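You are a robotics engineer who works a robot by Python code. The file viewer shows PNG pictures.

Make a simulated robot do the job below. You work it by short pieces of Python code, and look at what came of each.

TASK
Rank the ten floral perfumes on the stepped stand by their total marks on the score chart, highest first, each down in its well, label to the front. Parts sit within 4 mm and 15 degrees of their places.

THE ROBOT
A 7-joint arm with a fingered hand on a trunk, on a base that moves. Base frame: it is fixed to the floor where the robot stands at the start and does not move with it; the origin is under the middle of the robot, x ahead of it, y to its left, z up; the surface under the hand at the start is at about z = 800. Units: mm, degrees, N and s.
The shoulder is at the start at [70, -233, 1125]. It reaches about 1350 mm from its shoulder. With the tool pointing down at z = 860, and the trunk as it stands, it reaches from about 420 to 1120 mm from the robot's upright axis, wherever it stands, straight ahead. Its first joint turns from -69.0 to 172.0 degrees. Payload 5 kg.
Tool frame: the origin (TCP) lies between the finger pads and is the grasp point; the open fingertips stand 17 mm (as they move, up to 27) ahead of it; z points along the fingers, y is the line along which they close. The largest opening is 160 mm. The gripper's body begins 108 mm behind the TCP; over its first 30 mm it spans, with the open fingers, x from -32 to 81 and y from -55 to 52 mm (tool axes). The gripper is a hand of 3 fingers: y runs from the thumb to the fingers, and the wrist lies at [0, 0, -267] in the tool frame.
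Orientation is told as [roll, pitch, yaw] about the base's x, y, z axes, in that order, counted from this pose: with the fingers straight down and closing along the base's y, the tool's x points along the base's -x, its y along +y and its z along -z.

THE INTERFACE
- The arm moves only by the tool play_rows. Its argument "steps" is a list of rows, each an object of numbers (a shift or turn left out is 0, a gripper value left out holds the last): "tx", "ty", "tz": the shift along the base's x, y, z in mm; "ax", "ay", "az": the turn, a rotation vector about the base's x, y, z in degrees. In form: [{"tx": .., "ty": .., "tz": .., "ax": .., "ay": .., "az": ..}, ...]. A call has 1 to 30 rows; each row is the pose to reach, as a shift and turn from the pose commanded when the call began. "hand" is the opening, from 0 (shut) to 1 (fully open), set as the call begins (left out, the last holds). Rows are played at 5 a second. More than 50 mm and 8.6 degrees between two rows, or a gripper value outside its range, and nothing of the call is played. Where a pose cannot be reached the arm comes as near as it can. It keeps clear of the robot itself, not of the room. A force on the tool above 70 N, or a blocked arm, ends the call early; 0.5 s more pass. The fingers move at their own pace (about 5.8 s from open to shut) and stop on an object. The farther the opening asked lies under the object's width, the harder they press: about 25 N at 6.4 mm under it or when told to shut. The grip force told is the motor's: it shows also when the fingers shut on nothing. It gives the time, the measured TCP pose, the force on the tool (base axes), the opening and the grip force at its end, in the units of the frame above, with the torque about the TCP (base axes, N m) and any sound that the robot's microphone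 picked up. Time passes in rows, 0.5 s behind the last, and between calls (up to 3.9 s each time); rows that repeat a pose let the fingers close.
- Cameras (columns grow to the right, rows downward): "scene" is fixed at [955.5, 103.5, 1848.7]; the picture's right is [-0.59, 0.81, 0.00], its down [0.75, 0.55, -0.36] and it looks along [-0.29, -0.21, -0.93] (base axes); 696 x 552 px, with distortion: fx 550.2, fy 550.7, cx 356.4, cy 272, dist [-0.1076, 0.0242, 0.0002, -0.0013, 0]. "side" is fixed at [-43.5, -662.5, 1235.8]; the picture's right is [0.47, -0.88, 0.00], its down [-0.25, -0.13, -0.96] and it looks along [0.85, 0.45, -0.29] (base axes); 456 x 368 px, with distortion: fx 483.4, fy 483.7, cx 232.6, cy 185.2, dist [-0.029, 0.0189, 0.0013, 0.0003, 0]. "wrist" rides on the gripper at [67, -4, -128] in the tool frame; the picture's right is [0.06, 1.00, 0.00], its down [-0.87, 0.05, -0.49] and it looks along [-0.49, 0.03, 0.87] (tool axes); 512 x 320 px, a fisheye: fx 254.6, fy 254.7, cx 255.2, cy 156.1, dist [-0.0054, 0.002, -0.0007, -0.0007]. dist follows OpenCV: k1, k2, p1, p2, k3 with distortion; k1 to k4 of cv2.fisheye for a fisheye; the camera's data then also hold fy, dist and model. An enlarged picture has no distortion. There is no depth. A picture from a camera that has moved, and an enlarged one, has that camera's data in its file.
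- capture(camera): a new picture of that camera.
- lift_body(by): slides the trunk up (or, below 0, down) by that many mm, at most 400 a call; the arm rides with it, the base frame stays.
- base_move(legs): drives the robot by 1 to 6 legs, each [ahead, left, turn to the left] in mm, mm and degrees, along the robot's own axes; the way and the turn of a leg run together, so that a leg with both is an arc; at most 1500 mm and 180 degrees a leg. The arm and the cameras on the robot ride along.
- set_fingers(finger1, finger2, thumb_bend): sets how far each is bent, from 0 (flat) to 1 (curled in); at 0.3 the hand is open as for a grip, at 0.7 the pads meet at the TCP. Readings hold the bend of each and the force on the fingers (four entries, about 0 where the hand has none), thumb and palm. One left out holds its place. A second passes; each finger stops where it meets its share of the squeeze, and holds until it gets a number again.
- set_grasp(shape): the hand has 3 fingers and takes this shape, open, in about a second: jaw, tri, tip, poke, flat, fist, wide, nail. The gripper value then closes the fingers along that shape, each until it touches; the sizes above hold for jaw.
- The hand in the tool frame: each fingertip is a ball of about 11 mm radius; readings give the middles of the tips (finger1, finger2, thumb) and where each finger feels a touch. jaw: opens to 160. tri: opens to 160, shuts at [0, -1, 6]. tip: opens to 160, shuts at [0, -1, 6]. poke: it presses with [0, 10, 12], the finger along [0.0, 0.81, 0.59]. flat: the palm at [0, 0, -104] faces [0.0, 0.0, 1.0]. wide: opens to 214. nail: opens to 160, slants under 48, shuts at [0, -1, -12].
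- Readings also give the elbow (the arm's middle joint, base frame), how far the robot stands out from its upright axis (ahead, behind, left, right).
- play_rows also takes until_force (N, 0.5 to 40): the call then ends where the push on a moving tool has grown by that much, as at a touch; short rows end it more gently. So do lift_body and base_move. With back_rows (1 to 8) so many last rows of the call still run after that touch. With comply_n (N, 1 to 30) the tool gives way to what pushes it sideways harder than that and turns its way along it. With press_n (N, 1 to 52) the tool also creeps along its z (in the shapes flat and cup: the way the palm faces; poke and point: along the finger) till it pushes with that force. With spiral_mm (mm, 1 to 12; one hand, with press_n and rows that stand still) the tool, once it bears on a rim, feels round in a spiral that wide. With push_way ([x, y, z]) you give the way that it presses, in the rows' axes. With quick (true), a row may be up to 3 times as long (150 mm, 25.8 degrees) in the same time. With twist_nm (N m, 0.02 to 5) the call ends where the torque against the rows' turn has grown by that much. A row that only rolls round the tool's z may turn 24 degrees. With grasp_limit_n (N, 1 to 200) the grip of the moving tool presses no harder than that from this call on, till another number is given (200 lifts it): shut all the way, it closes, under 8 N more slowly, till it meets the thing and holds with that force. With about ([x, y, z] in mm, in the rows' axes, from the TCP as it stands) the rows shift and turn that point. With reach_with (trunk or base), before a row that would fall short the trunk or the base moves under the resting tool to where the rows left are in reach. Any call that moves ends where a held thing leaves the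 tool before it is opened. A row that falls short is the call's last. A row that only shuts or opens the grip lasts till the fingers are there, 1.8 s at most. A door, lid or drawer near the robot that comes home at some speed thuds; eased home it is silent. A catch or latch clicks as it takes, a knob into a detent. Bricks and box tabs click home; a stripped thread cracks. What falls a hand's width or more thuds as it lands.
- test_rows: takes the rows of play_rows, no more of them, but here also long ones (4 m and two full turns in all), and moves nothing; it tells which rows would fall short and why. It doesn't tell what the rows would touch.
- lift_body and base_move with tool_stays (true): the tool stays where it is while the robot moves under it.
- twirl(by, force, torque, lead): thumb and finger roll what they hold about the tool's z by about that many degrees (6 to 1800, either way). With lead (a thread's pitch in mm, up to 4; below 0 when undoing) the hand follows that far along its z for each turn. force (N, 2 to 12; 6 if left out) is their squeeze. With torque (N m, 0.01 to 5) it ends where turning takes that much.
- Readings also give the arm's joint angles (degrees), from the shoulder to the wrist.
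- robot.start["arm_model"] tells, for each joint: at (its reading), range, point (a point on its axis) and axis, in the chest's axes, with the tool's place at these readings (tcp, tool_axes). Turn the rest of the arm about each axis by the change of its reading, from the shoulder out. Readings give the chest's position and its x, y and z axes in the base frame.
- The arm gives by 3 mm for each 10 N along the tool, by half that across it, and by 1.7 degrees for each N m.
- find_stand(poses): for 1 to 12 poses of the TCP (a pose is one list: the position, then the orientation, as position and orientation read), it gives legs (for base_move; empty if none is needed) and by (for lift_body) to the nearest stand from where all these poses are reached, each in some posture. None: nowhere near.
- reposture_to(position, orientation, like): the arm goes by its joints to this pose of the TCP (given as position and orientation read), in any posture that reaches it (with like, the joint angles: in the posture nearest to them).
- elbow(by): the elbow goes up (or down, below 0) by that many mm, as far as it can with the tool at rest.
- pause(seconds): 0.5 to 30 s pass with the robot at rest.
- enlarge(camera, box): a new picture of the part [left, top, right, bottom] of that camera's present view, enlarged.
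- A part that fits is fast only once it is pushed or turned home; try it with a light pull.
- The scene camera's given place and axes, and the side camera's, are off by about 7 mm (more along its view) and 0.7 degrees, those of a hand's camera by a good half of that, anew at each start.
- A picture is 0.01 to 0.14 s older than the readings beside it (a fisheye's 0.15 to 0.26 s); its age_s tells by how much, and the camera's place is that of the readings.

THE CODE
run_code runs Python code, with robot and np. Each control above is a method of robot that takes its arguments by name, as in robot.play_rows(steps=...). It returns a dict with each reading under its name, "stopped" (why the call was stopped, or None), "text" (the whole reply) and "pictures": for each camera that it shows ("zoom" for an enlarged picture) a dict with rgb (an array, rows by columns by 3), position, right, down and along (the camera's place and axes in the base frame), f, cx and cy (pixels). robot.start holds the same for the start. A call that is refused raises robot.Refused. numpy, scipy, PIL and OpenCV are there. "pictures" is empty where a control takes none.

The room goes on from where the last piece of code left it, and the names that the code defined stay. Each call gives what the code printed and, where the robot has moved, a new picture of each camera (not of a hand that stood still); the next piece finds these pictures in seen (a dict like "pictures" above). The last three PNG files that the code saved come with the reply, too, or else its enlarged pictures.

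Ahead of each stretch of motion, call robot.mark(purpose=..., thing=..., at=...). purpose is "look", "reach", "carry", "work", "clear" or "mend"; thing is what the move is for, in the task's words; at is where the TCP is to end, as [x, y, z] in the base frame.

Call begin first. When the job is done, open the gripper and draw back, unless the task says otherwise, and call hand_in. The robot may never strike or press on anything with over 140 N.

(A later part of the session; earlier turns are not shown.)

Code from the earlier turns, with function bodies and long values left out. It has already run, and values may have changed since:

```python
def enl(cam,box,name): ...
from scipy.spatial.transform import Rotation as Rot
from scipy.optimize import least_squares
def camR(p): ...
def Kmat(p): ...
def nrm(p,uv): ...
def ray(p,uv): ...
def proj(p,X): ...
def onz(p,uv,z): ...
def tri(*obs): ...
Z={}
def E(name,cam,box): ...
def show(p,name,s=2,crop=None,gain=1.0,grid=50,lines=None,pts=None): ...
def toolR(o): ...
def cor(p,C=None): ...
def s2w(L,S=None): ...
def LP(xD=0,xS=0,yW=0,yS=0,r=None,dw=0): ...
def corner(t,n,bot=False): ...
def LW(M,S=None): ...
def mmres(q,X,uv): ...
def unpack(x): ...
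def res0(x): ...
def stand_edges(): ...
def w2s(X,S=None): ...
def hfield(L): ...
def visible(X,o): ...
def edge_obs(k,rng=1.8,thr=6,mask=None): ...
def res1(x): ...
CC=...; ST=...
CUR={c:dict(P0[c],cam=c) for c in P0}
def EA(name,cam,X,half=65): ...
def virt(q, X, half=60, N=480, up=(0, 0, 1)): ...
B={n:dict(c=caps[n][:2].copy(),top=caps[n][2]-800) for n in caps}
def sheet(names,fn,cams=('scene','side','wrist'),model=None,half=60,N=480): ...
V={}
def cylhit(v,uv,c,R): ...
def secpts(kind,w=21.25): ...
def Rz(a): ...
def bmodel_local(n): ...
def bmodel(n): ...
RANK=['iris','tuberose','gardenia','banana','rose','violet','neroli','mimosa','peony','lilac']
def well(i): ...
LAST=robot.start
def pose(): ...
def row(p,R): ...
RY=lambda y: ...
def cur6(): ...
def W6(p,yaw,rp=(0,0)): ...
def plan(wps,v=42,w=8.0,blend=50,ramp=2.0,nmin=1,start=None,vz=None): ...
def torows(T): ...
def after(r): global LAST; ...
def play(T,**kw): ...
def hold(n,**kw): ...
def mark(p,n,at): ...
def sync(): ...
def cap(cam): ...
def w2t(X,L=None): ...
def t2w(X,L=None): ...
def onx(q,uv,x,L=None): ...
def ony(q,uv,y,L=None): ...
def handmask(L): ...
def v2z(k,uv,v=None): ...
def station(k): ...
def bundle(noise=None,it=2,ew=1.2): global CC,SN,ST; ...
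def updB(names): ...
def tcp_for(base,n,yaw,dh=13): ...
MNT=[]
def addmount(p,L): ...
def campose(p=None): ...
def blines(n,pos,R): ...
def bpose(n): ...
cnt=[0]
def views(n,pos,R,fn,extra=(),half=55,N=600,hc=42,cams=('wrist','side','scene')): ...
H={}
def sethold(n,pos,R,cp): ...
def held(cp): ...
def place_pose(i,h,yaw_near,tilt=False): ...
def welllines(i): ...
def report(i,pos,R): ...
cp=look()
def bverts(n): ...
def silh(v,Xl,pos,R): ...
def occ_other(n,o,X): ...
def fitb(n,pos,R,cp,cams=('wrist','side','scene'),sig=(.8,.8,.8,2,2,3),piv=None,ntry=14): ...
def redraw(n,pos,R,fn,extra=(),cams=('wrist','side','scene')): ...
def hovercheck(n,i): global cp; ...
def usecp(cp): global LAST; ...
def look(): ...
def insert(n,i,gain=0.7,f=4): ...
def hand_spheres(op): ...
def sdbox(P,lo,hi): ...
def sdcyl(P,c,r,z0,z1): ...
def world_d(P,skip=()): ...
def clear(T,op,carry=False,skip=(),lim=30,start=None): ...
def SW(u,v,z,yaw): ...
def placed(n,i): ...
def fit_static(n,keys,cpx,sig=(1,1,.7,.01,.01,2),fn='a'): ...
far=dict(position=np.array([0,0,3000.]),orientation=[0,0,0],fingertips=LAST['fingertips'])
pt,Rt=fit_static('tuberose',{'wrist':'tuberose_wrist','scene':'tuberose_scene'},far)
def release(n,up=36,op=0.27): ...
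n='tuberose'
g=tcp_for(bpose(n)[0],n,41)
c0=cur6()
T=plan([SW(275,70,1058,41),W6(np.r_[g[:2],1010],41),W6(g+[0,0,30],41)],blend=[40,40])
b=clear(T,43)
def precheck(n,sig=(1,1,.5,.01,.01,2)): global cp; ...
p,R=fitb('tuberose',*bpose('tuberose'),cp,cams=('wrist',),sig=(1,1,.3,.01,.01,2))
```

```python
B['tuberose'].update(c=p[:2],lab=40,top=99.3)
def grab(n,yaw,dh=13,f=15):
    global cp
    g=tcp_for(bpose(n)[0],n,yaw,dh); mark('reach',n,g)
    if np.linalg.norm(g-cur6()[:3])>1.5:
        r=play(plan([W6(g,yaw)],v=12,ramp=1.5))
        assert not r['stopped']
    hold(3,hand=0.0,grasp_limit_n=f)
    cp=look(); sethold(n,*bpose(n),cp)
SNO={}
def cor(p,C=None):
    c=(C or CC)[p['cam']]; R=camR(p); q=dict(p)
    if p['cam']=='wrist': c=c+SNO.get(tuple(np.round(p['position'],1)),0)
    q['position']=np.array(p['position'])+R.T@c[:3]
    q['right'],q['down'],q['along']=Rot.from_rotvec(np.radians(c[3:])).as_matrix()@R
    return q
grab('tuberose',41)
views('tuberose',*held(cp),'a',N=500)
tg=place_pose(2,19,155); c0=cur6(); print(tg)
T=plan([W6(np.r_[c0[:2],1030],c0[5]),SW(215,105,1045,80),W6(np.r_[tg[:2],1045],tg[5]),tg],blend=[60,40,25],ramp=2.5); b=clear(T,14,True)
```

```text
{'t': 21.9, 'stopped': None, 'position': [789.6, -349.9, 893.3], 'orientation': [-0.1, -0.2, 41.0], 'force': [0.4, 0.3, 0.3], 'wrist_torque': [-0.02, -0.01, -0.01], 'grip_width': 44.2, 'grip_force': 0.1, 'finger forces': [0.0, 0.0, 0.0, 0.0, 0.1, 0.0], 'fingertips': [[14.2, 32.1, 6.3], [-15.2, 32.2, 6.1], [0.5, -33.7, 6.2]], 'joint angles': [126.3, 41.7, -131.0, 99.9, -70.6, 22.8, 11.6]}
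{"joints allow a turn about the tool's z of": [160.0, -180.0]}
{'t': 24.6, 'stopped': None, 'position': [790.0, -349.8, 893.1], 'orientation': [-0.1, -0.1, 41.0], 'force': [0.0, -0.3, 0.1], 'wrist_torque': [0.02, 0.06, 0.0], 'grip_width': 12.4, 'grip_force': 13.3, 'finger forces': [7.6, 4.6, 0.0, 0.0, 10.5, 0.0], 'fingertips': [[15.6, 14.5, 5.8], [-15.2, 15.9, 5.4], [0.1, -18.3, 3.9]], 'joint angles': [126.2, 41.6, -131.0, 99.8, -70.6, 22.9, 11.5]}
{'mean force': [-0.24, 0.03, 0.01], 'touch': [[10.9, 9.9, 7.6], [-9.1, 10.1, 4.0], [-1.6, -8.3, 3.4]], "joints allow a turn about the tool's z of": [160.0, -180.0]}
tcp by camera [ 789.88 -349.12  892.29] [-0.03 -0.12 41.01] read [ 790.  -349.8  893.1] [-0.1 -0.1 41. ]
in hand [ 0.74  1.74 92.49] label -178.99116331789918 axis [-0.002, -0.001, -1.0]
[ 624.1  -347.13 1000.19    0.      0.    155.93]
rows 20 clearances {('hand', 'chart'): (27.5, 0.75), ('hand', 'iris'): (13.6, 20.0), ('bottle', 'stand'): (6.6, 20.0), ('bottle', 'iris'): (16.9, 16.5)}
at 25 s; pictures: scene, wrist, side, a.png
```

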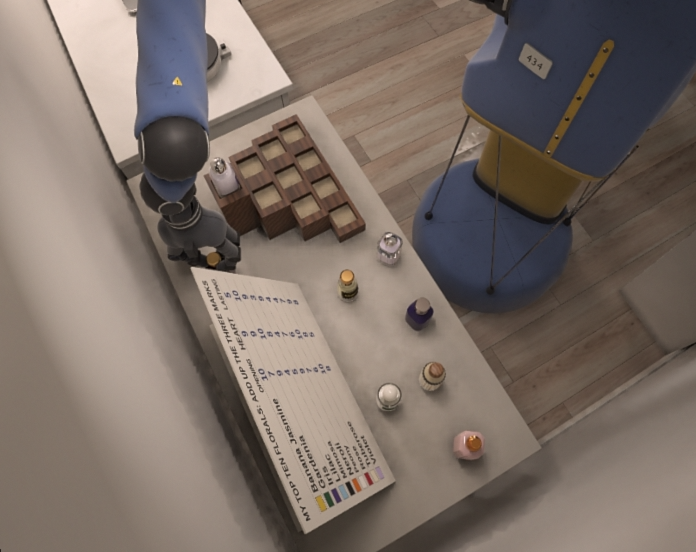

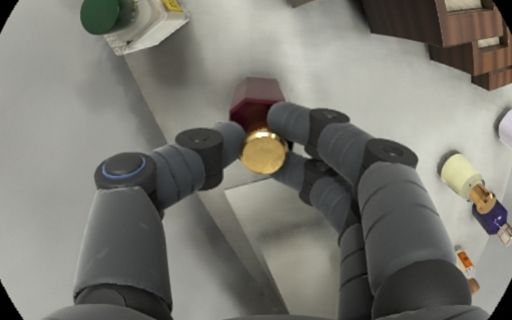

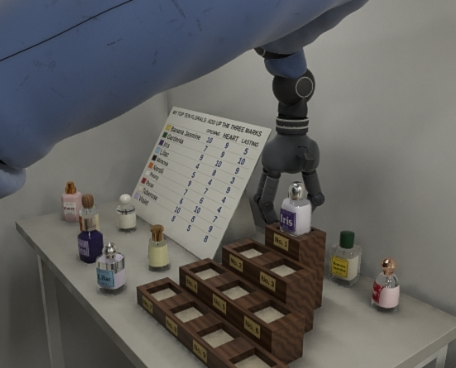

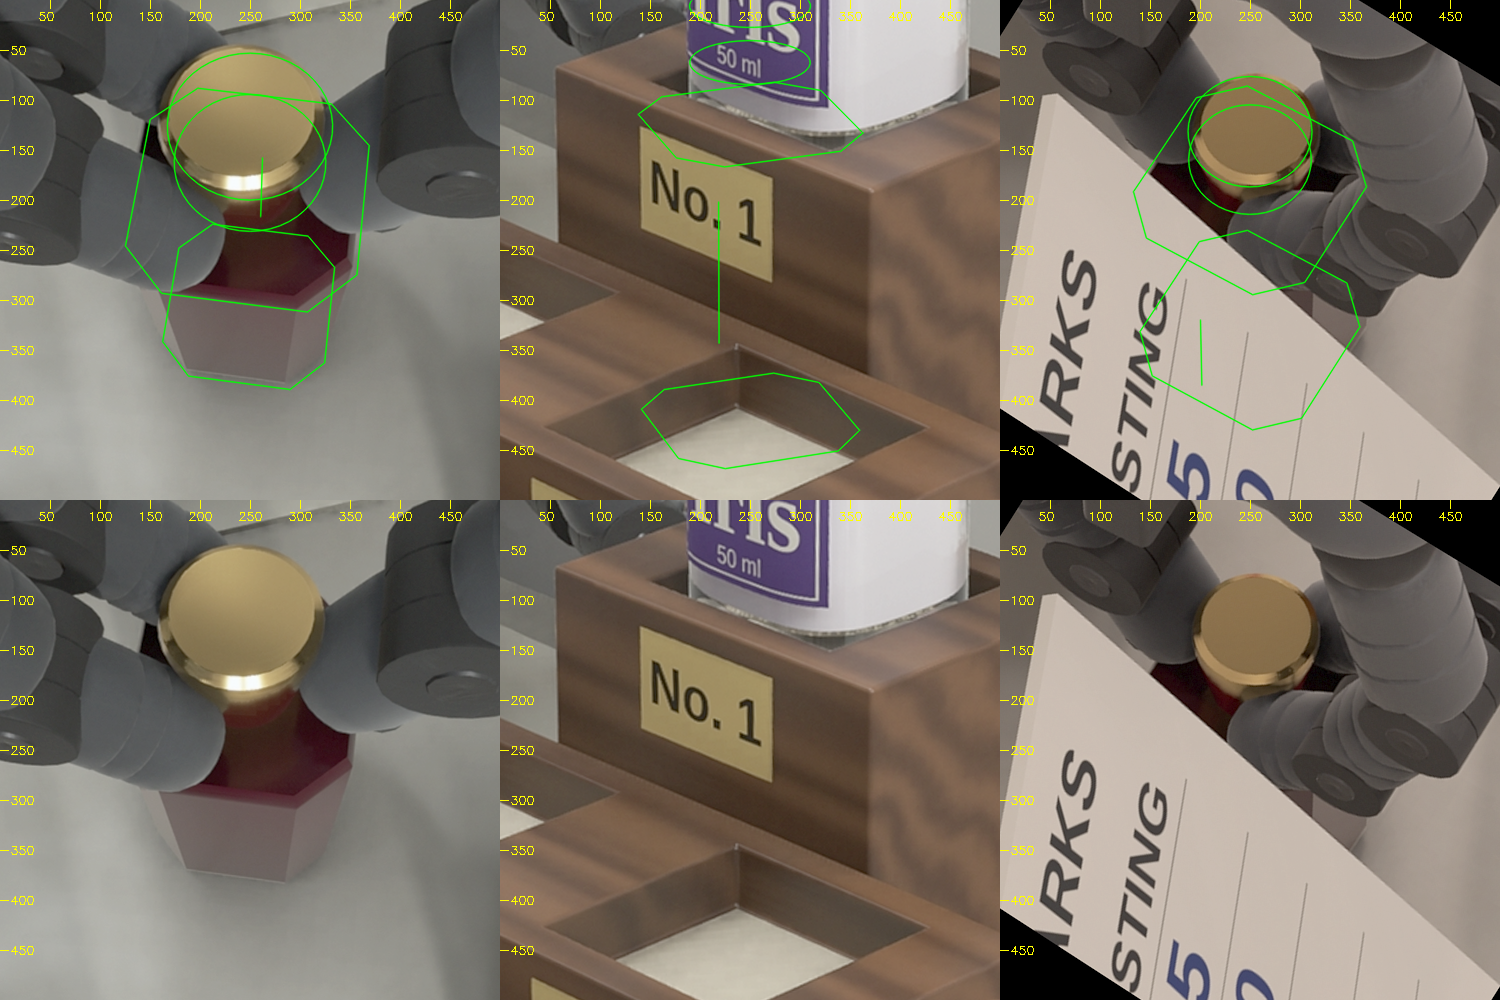

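```python
def register(i,n):
    w=well(i); X=(w+LW(LP(xD=1.5,r=1)))/2; k='reg%d'%cnt[0]; p=EA(k,'wrist',w,100); hm=handmask(cp); pos,R=held(cp)
    old=dict(B[n]); B[n].update(c=pos[:2],z=pos[2])
    M,uv,nn,sc=edge_obs(k,rng=2.2,mask=lambda q,X,uv: hm(q,X) or occ_other(None,q['position'],X)); B[n].update(old)
    st=station(k); sg=np.array([.5]*3+[.12]*3); Xw=s2w(M@ST[4:])
    def res(y):
        SNO[st]=y*sg; e=((proj(cor(Z[k]),Xw)-uv)*nn).sum(1)/sc
        return np.r_[np.sign(e)*np.sqrt(np.log1p((e/.4)**2))*.8,y]
    s=least_squares(res,np.zeros(6)); SNO[st]=s.x*sg; print('register',len(M),SNO[st])
def hovercheck(n,i,sig=(.8,.8,.8,2,2,3)):
    global cp
    cp=look()
    try: register(i,n)
    except Exception as e: print('no registration',e)
    if B[n]['kind']=='r': sig=tuple(sig[:5])+(.01,)
    views(n,*held(cp),'a',hc=30,half=55,N=500); p,R=fitb(n,*held(cp),cp,sig=sig); redraw(n,p,R,'a',welllines(i)); sethold(n,p,R,cp); report(i,p,R)
mark('carry','tuberose',place_pose(2,0,155))
play(T); hovercheck('tuberose',2)
```

```text
{'t': 29.1, 'stopped': None, 'position': [623.4, -347.7, 1001.2], 'orientation': [-0.3, -0.2, 155.6], 'force': [-0.3, -1.0, -2.0], 'wrist_torque': [-0.04, -0.05, -0.02], 'grip_width': 12.3, 'grip_force': 15.3, 'finger forces': [6.7, 5.8, 0.0, 0.0, 12.2, 0.0], 'fingertips': [[14.6, 14.1, 6.3], [-15.2, 15.9, 5.4], [0.1, -18.3, 3.9]], 'joint angles': [147.2, 48.6, -136.1, 121.1, -73.4, 29.9, -93.5]}
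{'touch': [[9.0, 8.1, 5.2], [-8.9, 11.1, 4.0], [-1.4, -9.0, 2.5]], "joints allow a turn about the tool's z of": [260.0, -80.0]}
tcp by camera [ 623.12 -347.2  1000.02] [ -0.24   0.1  155.58] read [ 623.4 -347.7 1001.2] [ -0.3  -0.2 155.6]
register 88 [ 1.08 -0.14 -0.41  0.1  -0.14  0.02]
fit change [-1.09 -0.45 -0.46 -0.3   1.14  1.28] score 0.56 [60, 165, 102]
in hand [-1.43  3.73 92.92] label 179.73829019868816 axis [0.014, -0.014, -1.0]
bottom vs well (back,left,up) [-2.86 -2.11 18.38] yaw err 0.9249653675009313 tilt [0.68 0.55]
at 29 s; pictures: scene, wrist, side, a.png
```

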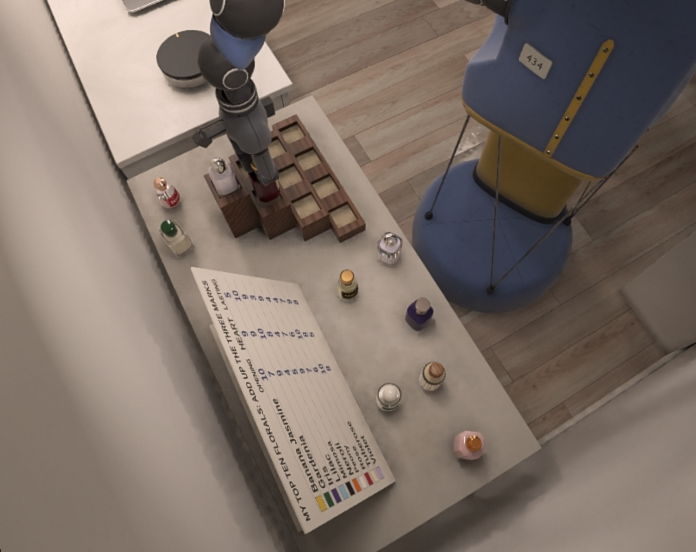

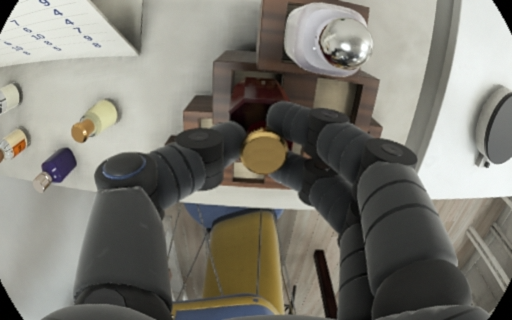

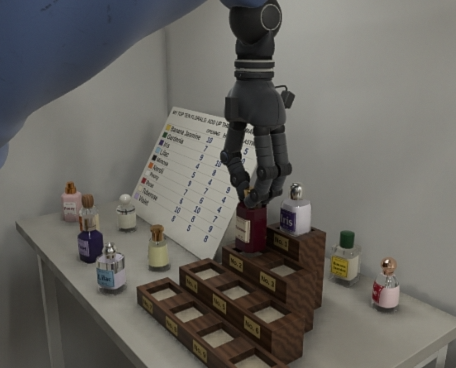

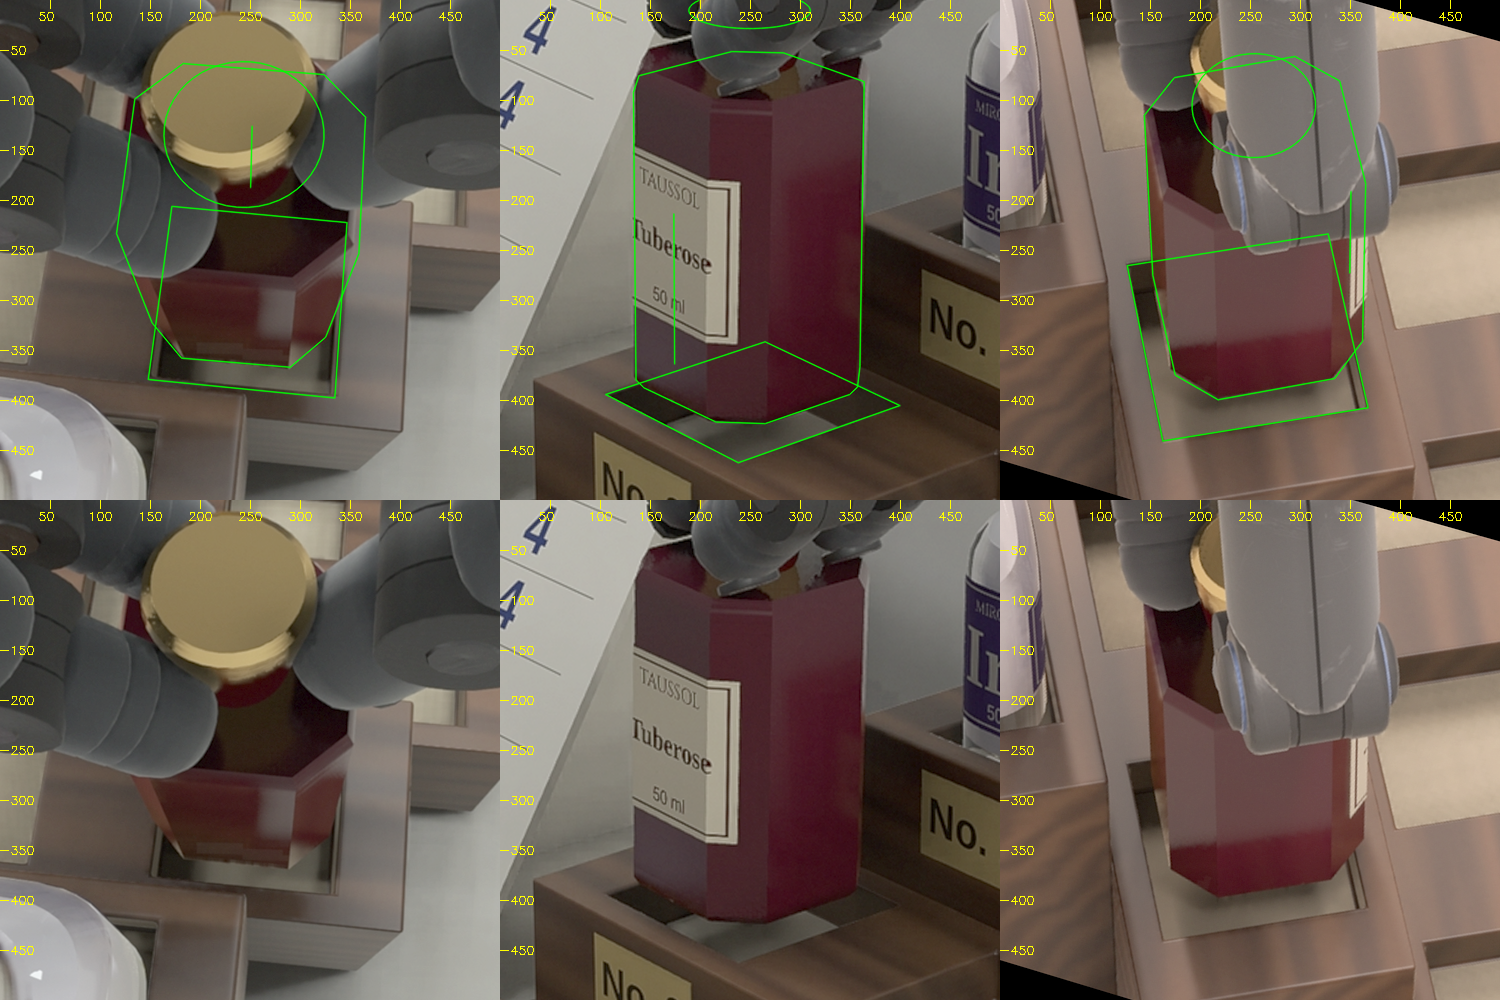

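```python
def align(n,i,h=15.5):
    tg=place_pose(i,h,cur6()[5],True); mark('carry',n,place_pose(i,1,cur6()[5],True))
    play(plan([tg],v=4,w=2,ramp=1)); hovercheck(n,i,sig=(.6,.6,.6,.6,.6,1))
    d=w2s(held(cp)[0])-w2s(well(i)); return np.abs(d[:2]).max()
def seat(n,i):
    global cp
    r=insert(n,i); cp=look(); views(n,*held(cp),'b',extra=welllines(i),hc=40,half=62,N=500); report(i,*held(cp)); return r
e=align('tuberose',2)
if e<1.8: seat('tuberose',2)
```

```text
{'t': 29.8, 'stopped': None, 'position': [625.4, -348.3, 997.2], 'orientation': [-0.8, 0.5, 154.8], 'force': [-1.0, -0.2, -3.2], 'wrist_torque': [0.0, 0.0, -0.01], 'grip_width': 12.3, 'grip_force': 15.5, 'finger forces': [6.6, 5.9, 0.1, 0.1, 12.1, 0.1], 'fingertips': [[14.6, 14.1, 6.3], [-15.2, 15.9, 5.4], [0.1, -18.3, 3.9]], 'joint angles': [147.0, 49.0, -135.9, 121.4, -72.9, 28.9, -92.4]}
{'touch': [[9.8, 9.0, 5.4], [-9.3, 11.0, 2.9], [-0.1, -9.1, 3.3]], "joints allow a turn about the tool's z of": [260.0, -80.0]}
tcp by camera [ 626.82 -345.84  998.08] [ -0.67   0.64 154.95] read [ 625.4 -348.3  997.2] [ -0.8   0.5 154.8]
register 40 [ 0.49  0.59  0.01  0.12 -0.17 -0.01]
fit change [-0.1  -0.59 -0.45 -0.09  0.91  0.46] score 0.5 [57, 165, 102]
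in hand [-2.46  5.02 93.33] label 179.2892251049015 axis [0.027, -0.022, -0.999]
bottom vs well (back,left,up) [-0.27  0.12 15.97] yaw err 0.7526837472363468 tilt [0.93 0.58]
{'t': 31.8, 'stopped': "stopped in row 7: the force on the tool changed by as much as was asked; the commanded pose now lies on the row's line, as far along as the tool got", 'position': [625.2, -347.2, 982.8], 'orientation': [-0.7, 0.6, 154.8], 'force': [0.1, 0.4, -0.6], 'wrist_torque': [-0.03, -0.03, 0.01], 'grip_width': 12.5, 'grip_force': 14.7, 'finger forces': [7.6, 6.4, 0.0, 0.0, 12.9, 0.0], 'fingertips': [[14.6, 14.1, 6.3], [-15.2, 15.9, 5.4], [0.1, -18.3, 3.9]], 'joint angles': [145.7, 49.4, -135.9, 121.9, -72.3, 27.4, -91.9]}
{'touch': [[9.1, 8.9, 5.4], [-8.8, 10.4, 3.7], [-0.5, -8.5, 3.3]], "joints allow a turn about the tool's z of": [260.0, -80.0], 'stopped in row 7': "the force on the tool changed by as much as was asked; the commanded pose now lies on the row's line, as far along as the tool got"}
bottom above floor 0.6927165897471923
tcp by camera [ 626.39 -347.    981.41] [ -0.64   0.7  154.78] read [ 625.2 -347.2  982.8] [ -0.7   0.6 154.8]
bottom vs well (back,left,up) [-0.08 -1.17 -0.69] yaw err 0.5870707525228909 tilt [0.87 0.61]
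at 32 s; pictures: scene, wrist, side, a.png, b.png
```

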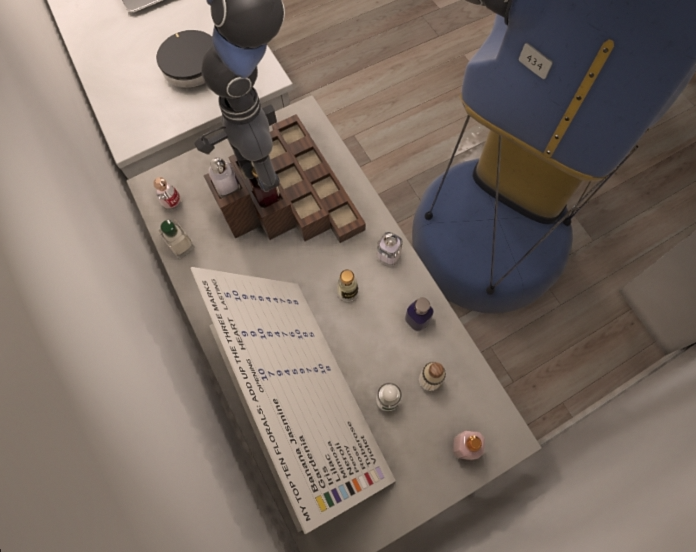

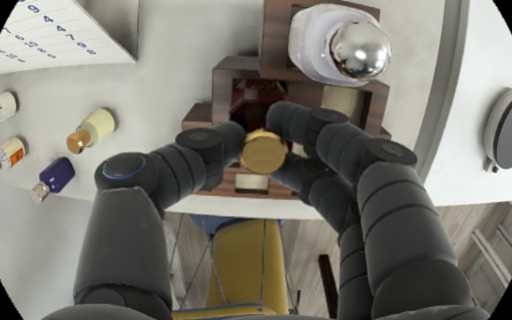

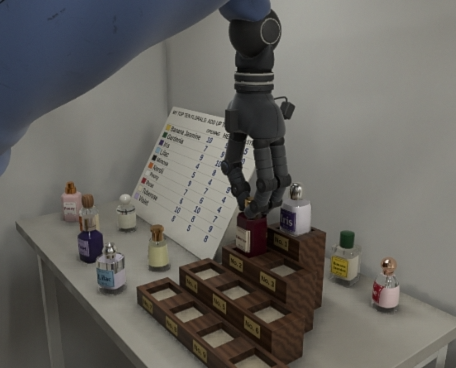

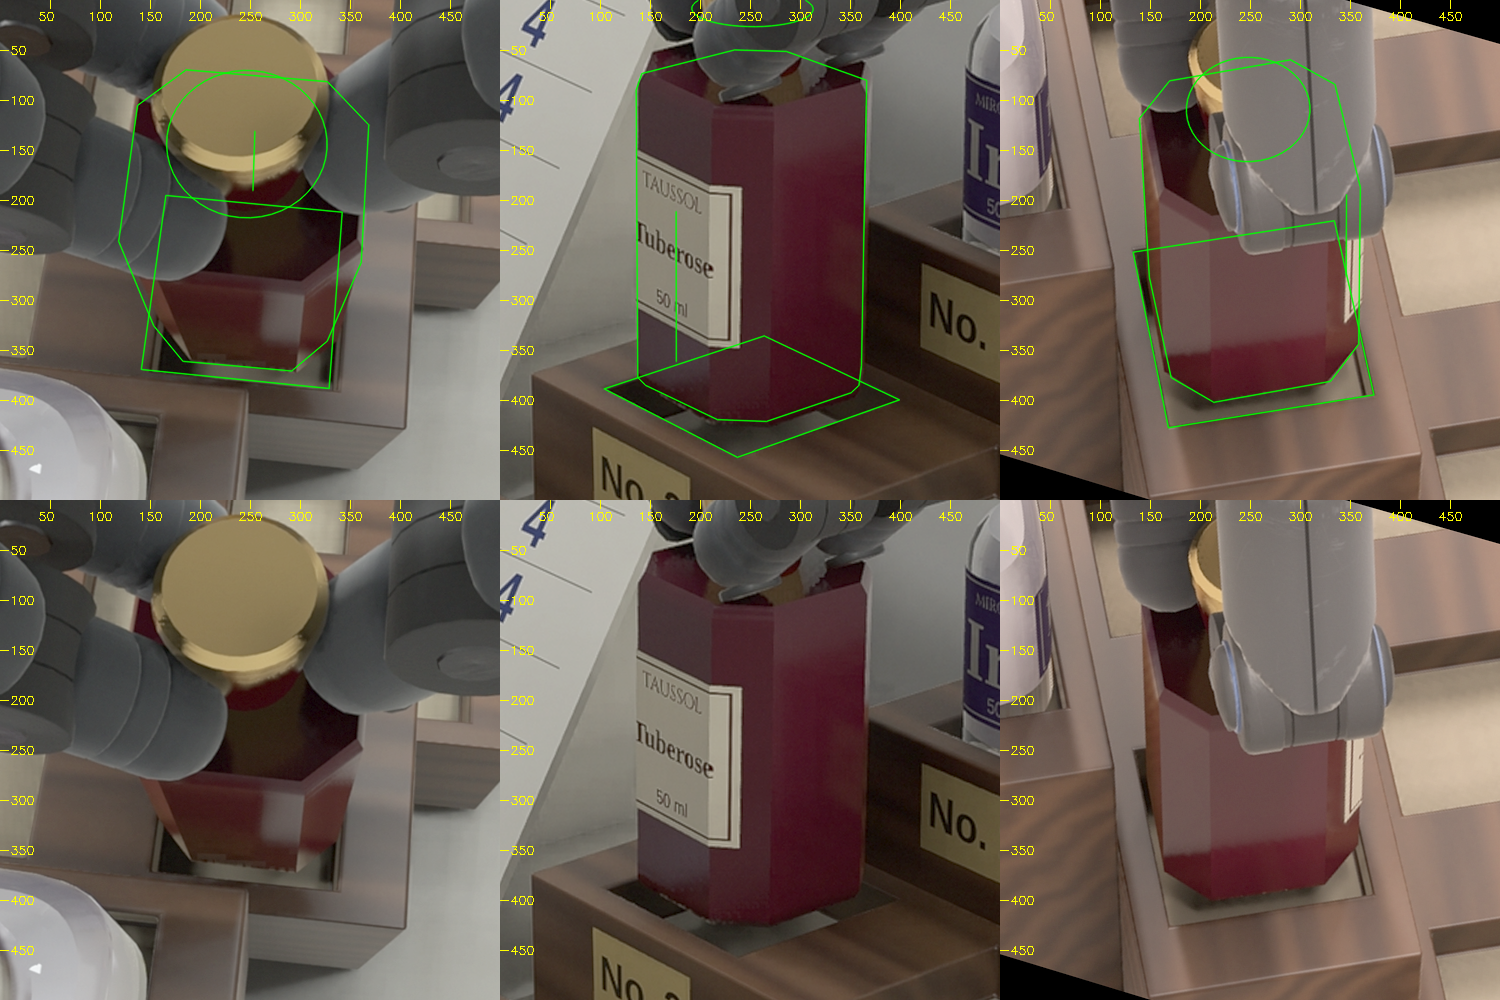

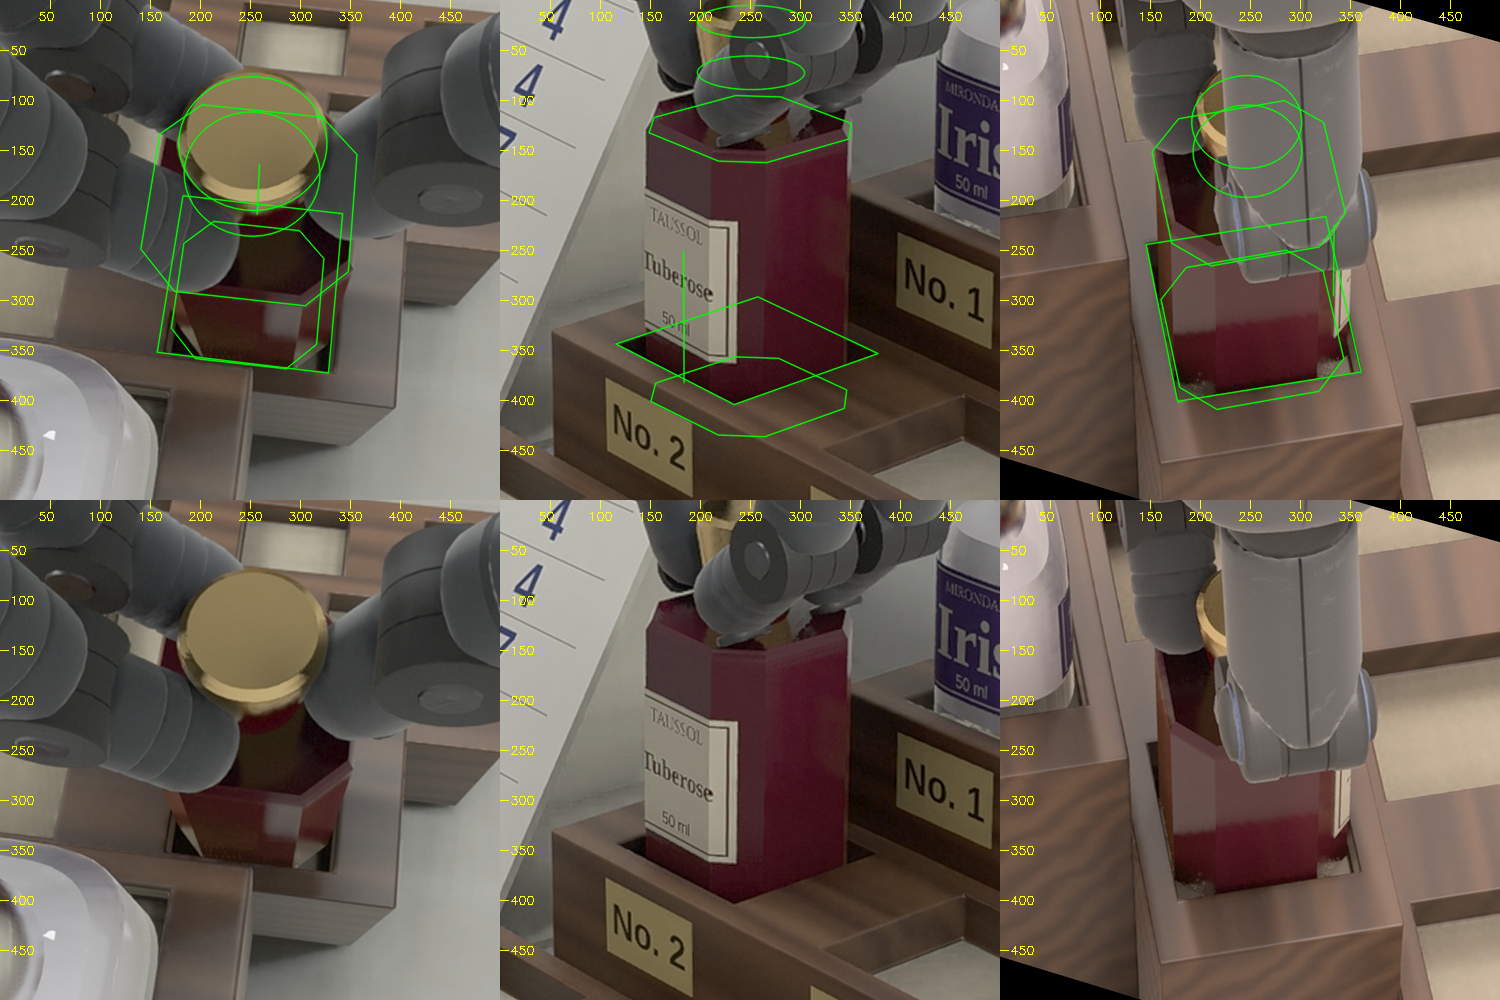

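```python
ZC={c:np.zeros(6) for c in CC}
def look():
    p=cap('wrist'); st=tuple(np.round(p['position'],1)); c1=campose()
    if not LAST.get('fake'):
        addmount(p,LAST); c1=campose()
        t=np.mean([m[0] for m in MNT],0); Rm=Rot.from_matrix([m[1] for m in MNT]).mean().as_matrix(); R=camR(p)
        SNO[st]=0.45*np.r_[R@(t2w(t)-p['position']),np.degrees(Rot.from_matrix(Rm@toolR(LAST['orientation']).T@R.T).as_rotvec())]
    cp=campose(cor(p,ZC)); print('tcp',cp['position'],cp['orientation'],'cam-read',c1['position']-LAST['position']); usecp(cp); return cp
def hovercheck(n,i,sig=(.8,.8,.8,2,2,3)):
    global cp
    cp=look()
    try: register(i,n); cp=campose(cor(CUR['wrist'],ZC)); usecp(cp)
    except Exception as e: print('no registration',e)
    if B[n]['kind']=='r': sig=tuple(sig[:5])+(.01,)
    views(n,*held(cp),'a',hc=30,half=55,N=500); p,R=fitb(n,*held(cp),cp,sig=sig); redraw(n,p,R,'a',welllines(i)); sethold(n,p,R,cp); report(i,p,R)
def precheck(n,sig=(1,1,.3,.01,.01,2)):
    global cp
    cp=look(); views(n,*bpose(n),'a',hc=48,half=62,N=500)
    if B[n]['kind']=='r': sig=tuple(sig[:5])+(.01,)
    p,R=fitb(n,*bpose(n),cp,sig=sig,cams=('wrist',)); redraw(n,p,R,'a',[blines(n,p,R)[2]]); l=np.degrees(np.arctan2(R[1,0],R[0,0]))%360
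    print(n,p,l,'cap in tool',w2t(p+[0,0,B[n]['top']-13],cp)); return p,l
def reach(n,yaw,via,blend,minc=8,up=30,go=True,start=None,ztop=None):
    g=tcp_for(bpose(n)[0],n,yaw)
    T=plan(list(via)+[W6(np.r_[g[:2],ztop or g[2]+85],yaw),W6(g+[0,0,up],yaw)],blend=blend,ramp=2.5,start=start); b=clear(T,43,start=start)
    if not go: return T
    assert min(v[0] for v in b.values())>minc
    t=robot.test_rows(steps=torows(T[:30]))['text']; assert t.startswith('every row'),t
    mark('reach',n,g); play(T); return precheck(n)
placed('tuberose',2); release('tuberose')
pp,ll=reach('gardenia',57,[SW(125,130,1030,140)],[40,45])
```

```text
{'t': 34.1, 'stopped': None, 'position': [624.4, -346.6, 1019.6], 'orientation': [-0.9, 0.7, 154.9], 'force': [0.3, 0.3, 0.0], 'wrist_torque': [-0.01, -0.02, -0.03], 'grip_width': 43.5, 'grip_force': 0.1, 'finger forces': [0.1, 0.1, 0.0, 0.1, 0.0, 0.0], 'fingertips': [[15.2, 32.2, 6.6], [-14.9, 32.2, 6.0], [-0.4, -34.8, 4.7]], 'joint angles': [148.0, 49.0, -134.5, 120.6, -74.9, 30.6, -93.2]}
{"joints allow a turn about the tool's z of": [260.0, -80.0]}
rows 16 clearances {('hand', 'iris'): (21.6, 0.0), ('hand', 'neroli'): (24.7, 16.0), ('hand', 'gardenia'): (13.6, 16.0), ('hand', 'tuberose'): (13.5, 1.25)}
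{'t': 37.9, 'stopped': None, 'position': [798.6, 57.5, 910.5], 'orientation': [0.2, -0.2, 57.3], 'force': [0.2, 0.0, -0.6], 'wrist_torque': [0.02, 0.03, 0.0], 'grip_width': 43.5, 'grip_force': 0.1, 'finger forces': [0.0, 0.0, 0.0, 0.0, 0.0, 0.0], 'fingertips': [[15.2, 32.2, 6.6], [-14.9, 32.2, 6.0], [-0.4, -34.8, 4.7]], 'joint angles': [118.7, 10.4, -116.0, 90.2, -69.3, 27.9, 21.3]}
{"joints allow a turn about the tool's z of": [150.0, -210.0]}
tcp [798.4   57.74 910.8 ] [ 0.19 -0.15 57.27] cam-read [-0.36  0.44  0.55]
fit change [ 1.6  -0.59  0.02  0.   -0.   -0.  ] score 0.72 [57]
gardenia [795.95  60.44 799.82] 56.999965392140055 cap in tool [-0.85  3.41 36.  ]
at 38 s; pictures: scene, wrist, side, a.png
```

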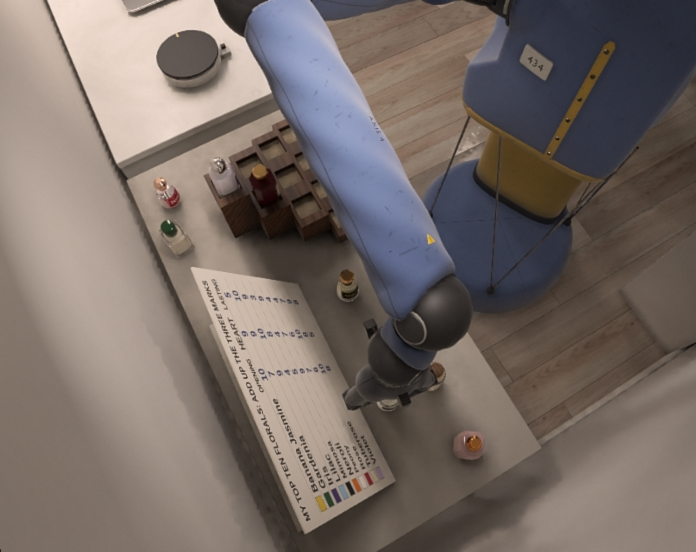

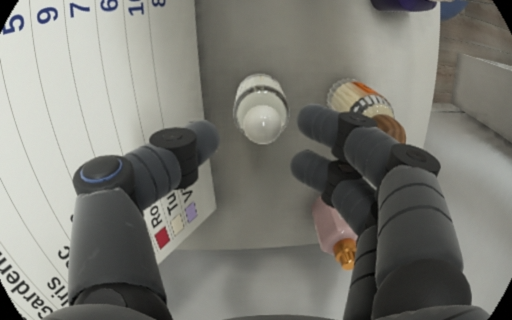

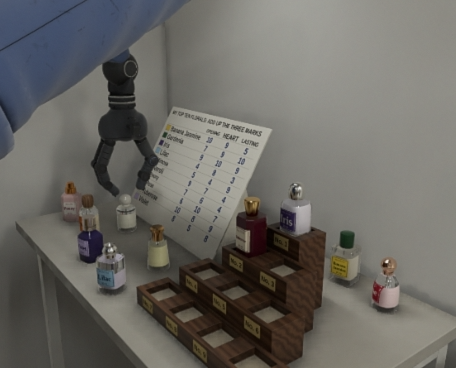

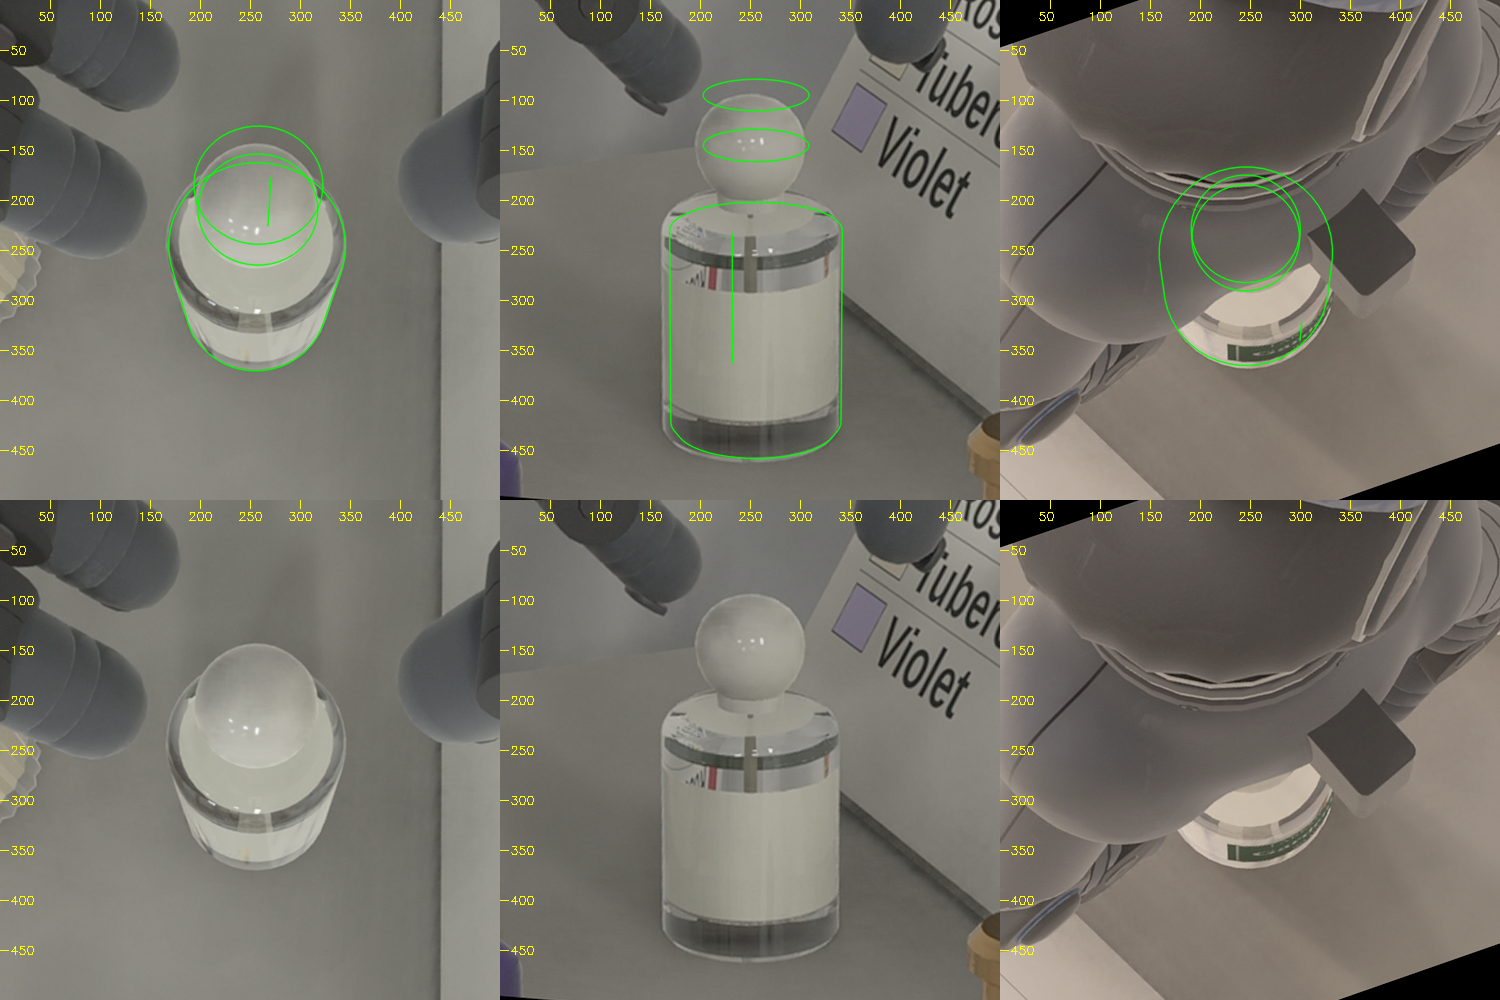

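```python
CAPOFF=np.array([0.2,2.5,6.0])
n='gardenia'; B[n]['c']=pp[:2]
grab(n,57,dh=14)
views(n,*held(cp),'a',N=500)
def carry(n,i,yaw,zup,via,blend,go=True,h=19,minc=5.5,zend=None):
    tg=place_pose(i,h,yaw); c0=cur6()
    T=plan([W6(np.r_[c0[:2],zup],c0[5])]+list(via)+[W6(np.r_[tg[:2],zend or tg[2]+40],tg[5]),tg],blend=blend,ramp=2.5); b=clear(T,14,True)
    t=robot.test_rows(steps=torows(T[:30]))['text']; print(t.split('\n')[0])
    if not go: return T
    assert min(v[0] for v in b.values())>minc and t.startswith('every row')
    mark('carry',n,place_pose(i,1,yaw)); r=play(T); hovercheck(n,i)
T=carry(n,3,155,1000,[SW(75,150,1020,140),SW(80,-39,1025,155)],[70,60,40,25],go=False)
```

```text
{'t': 39.2, 'stopped': None, 'position': [797.6, 60.9, 878.5], 'orientation': [-0.1, 0.1, 56.7], 'force': [-0.3, -0.2, -0.1], 'wrist_torque': [-0.01, -0.04, 0.0], 'grip_width': 43.5, 'grip_force': 0.1, 'finger forces': [0.0, 0.0, 0.0, 0.0, 0.1, 0.0], 'fingertips': [[15.2, 32.2, 6.6], [-14.9, 32.2, 6.0], [-0.4, -34.8, 4.7]], 'joint angles': [116.5, 9.9, -116.3, 90.3, -68.6, 25.5, 22.5]}
{"joints allow a turn about the tool's z of": [150.0, -210.0]}
{'t': 41.5, 'stopped': None, 'position': [797.7, 60.8, 878.1], 'orientation': [-0.1, 0.1, 56.7], 'force': [0.7, -0.1, 0.3], 'wrist_torque': [-0.01, 0.0, 0.01], 'grip_width': 15.4, 'grip_force': 11.0, 'finger forces': [5.0, 4.8, 0.0, 0.0, 9.8, 0.0], 'fingertips': [[15.1, 17.4, 5.5], [-15.2, 16.3, 6.0], [-0.4, -20.0, 5.3]], 'joint angles': [116.5, 10.0, -116.3, 90.4, -68.6, 25.5, 22.5]}
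{'mean force': [-0.1, -0.04, 0.03], 'touch': [[10.0, 11.9, 2.4], [-9.6, 10.3, 2.3], [0.2, -9.9, 1.1]], "joints allow a turn about the tool's z of": [150.0, -210.0]}
tcp [798.3   60.76 877.99] [-0.11  0.15 56.69] cam-read [ 1.09 -0.07 -0.21]
in hand [ 1.35  1.95 78.19] label 179.6923021656874 axis [0.003, -0.002, -1.0]
rows 22 clearances {('hand', 'iris'): (27.4, 22.0), ('hand', 'neroli'): (19.5, 0.0), ('hand', 'tuberose'): (10.6, 22.0), ('bottle', 'stand'): (6.6, 22.0), ('bottle', 'chart'): (29.3, 0.5), ('bottle', 'iris'): (22.9, 22.0)}
every row is in reach
at 42 s; pictures: scene, wrist, side, a.png
```

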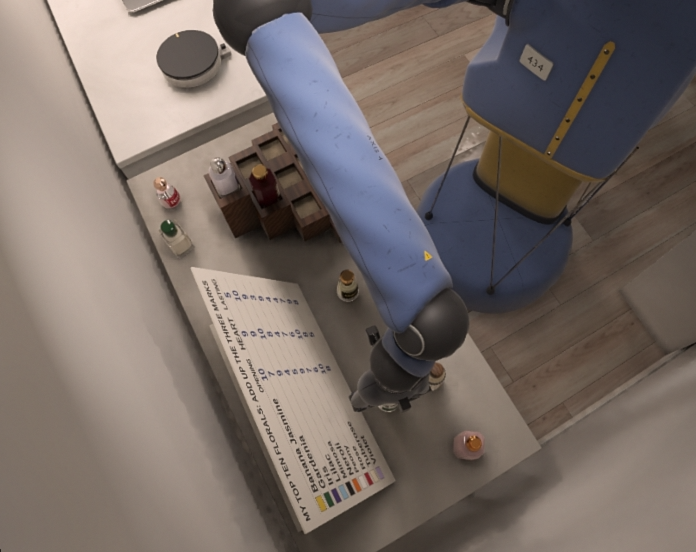

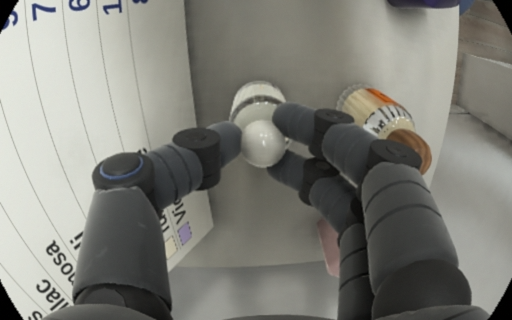

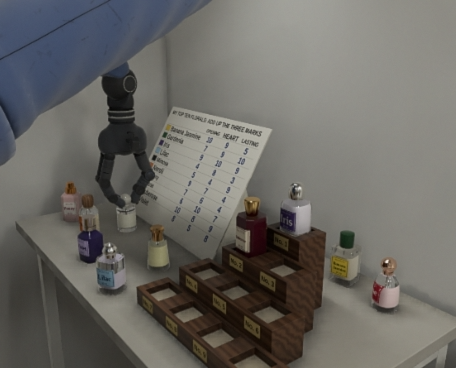

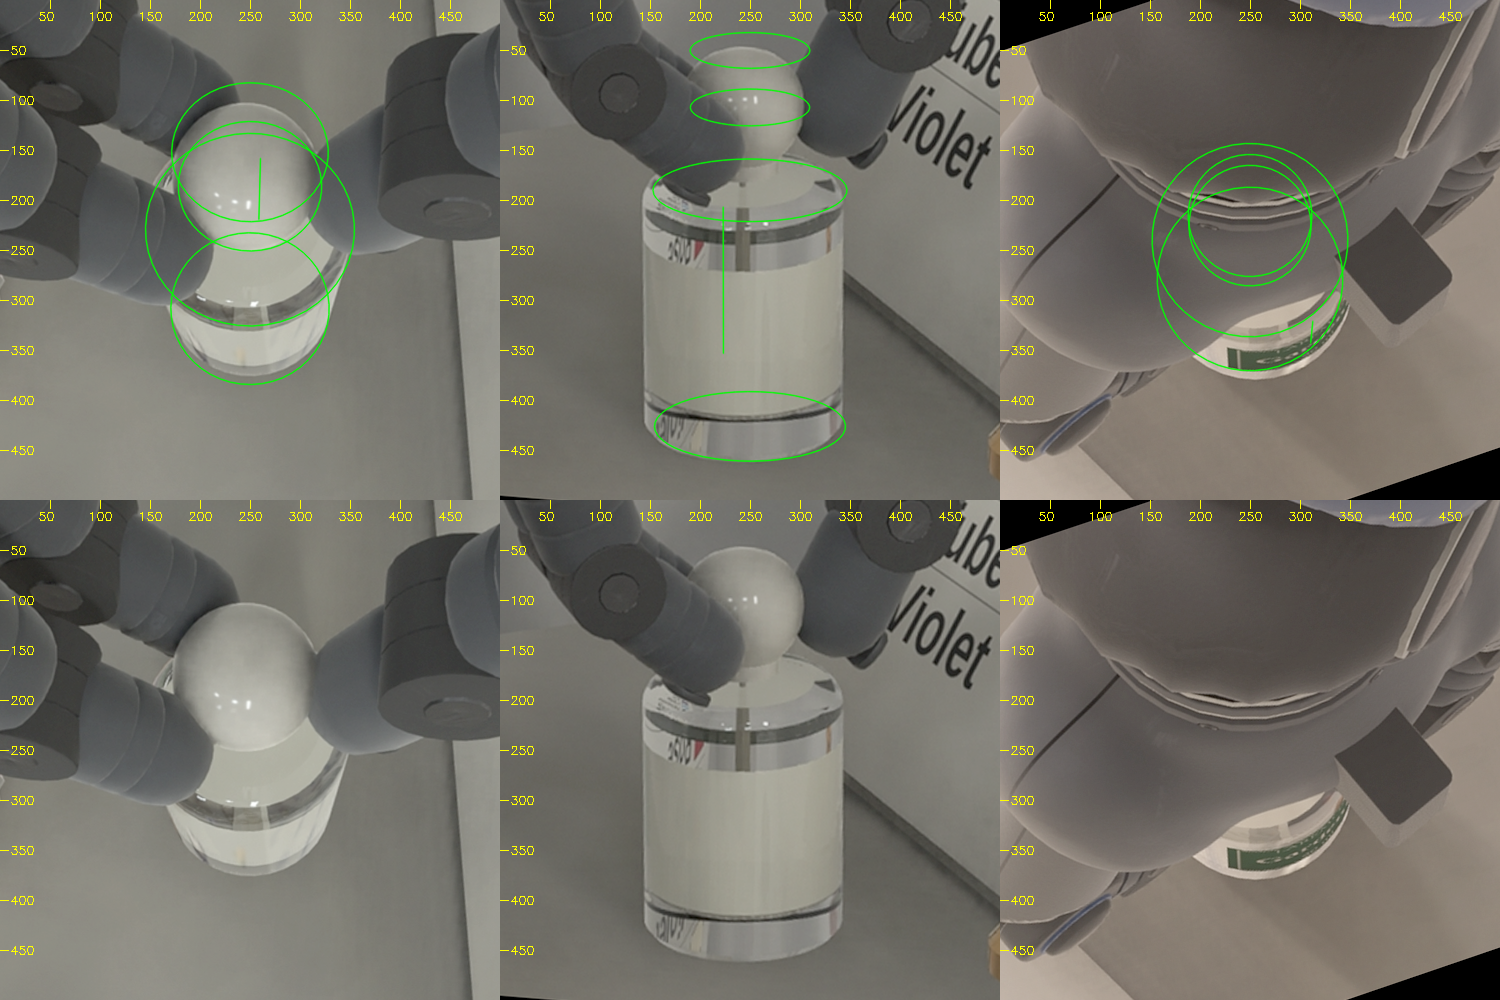

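```python
q=cor(CUR['wrist'])
for nm,uv,x in [('th DIP43',(172,136),14),('th PIP43',(100,172),18),('f DIP43',(353,119),27),('f PIP43',(414,155),29),('th DIP15',(195,135),14),('th PIP15',(120,167),18),('f DIP15',(333,115),27),('f PIP15',(393,152),29)]: print(nm,onx(q,uv,x,cp))
print(onx(V['side'],(119,92),27,cp))
def hand_spheres(op):
    segs=[];A=np.array
    for x in (15,-15):
        t=A([x,op/2+10.3,6]); dip=A([x,np.interp(op,[15,43,63,160],[35,48.5,56.5,85]),np.interp(op,[15,43,63,160],[-10,-12,-14,-19])]); pip=A([x,np.interp(op,[15,43,63,160],[52,59,62.5,70]),np.interp(op,[15,63],[-51,-55])])
        segs+=[(t,dip,12),(dip,pip,13),(pip,A([x,34,-107]),15)]
    t=A([0,-op/2-12.3,5]); dip=A([0,-np.interp(op,[15,43,63,160],[34,45,52,87]),np.interp(op,[15,43,63],[-19,-21,-23])]); pip=A([0,-np.interp(op,[15,43,63,160],[55,62,66,71]),np.interp(op,[15,63],[-54,-59])])
    segs+=[(t,dip,13.5),(dip,pip,14.5),(pip,A([0,-34,-107]),17)]
    segs+=[(A([0,-25,-135]),A([0,25,-135]),35),(A([0,0,-140]),A([0,0,-240]),33),(A([0,0,-267]),A([0,0,-300]),48),(A([30,-4,-142]),A([70,-4,-142]),21),(A([-38,0,-132]),A([-38,0,-150]),13)]
    return np.vstack([a+(b-a)*np.linspace(0,1,7)[:,None] for a,b,r in segs]),np.repeat([r for a,b,r in segs],7)
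x=place_pose(3,1,155)
for op in (15,32,43): clear(x[None],op,skip=('gardenia',),start=x)
```

```text
th DIP43 [ 14.   -42.16 -20.73]
th PIP43 [ 18.   -58.4  -60.65]
f DIP43 [ 27.    43.66 -18.01]
f PIP43 [ 29.    55.3  -55.86]
th DIP15 [ 14.   -31.24 -18.59]
th PIP15 [ 18.  -51.8 -56.4]
f DIP15 [ 27.    34.13 -15.01]
f PIP15 [ 29.    46.05 -54.65]
[ 27.    37.74 -11.21]
rows 1 clearances {('hand', 'stand'): (22.8, 0.0), ('hand', 'iris'): (27.2, 0.0), ('hand', 'tuberose'): (9.7, 0.0)}
rows 1 clearances {('hand', 'stand'): (27.5, 1.0), ('hand', 'iris'): (27.2, 1.0), ('hand', 'tuberose'): (5.2, 0.0)}
rows 1 clearances {('hand', 'stand'): (28.2, 0.0), ('hand', 'iris'): (27.1, 0.0), ('hand', 'tuberose'): (2.0, 0.0)}
at 42 s; pictures: none, as the robot has not moved
```

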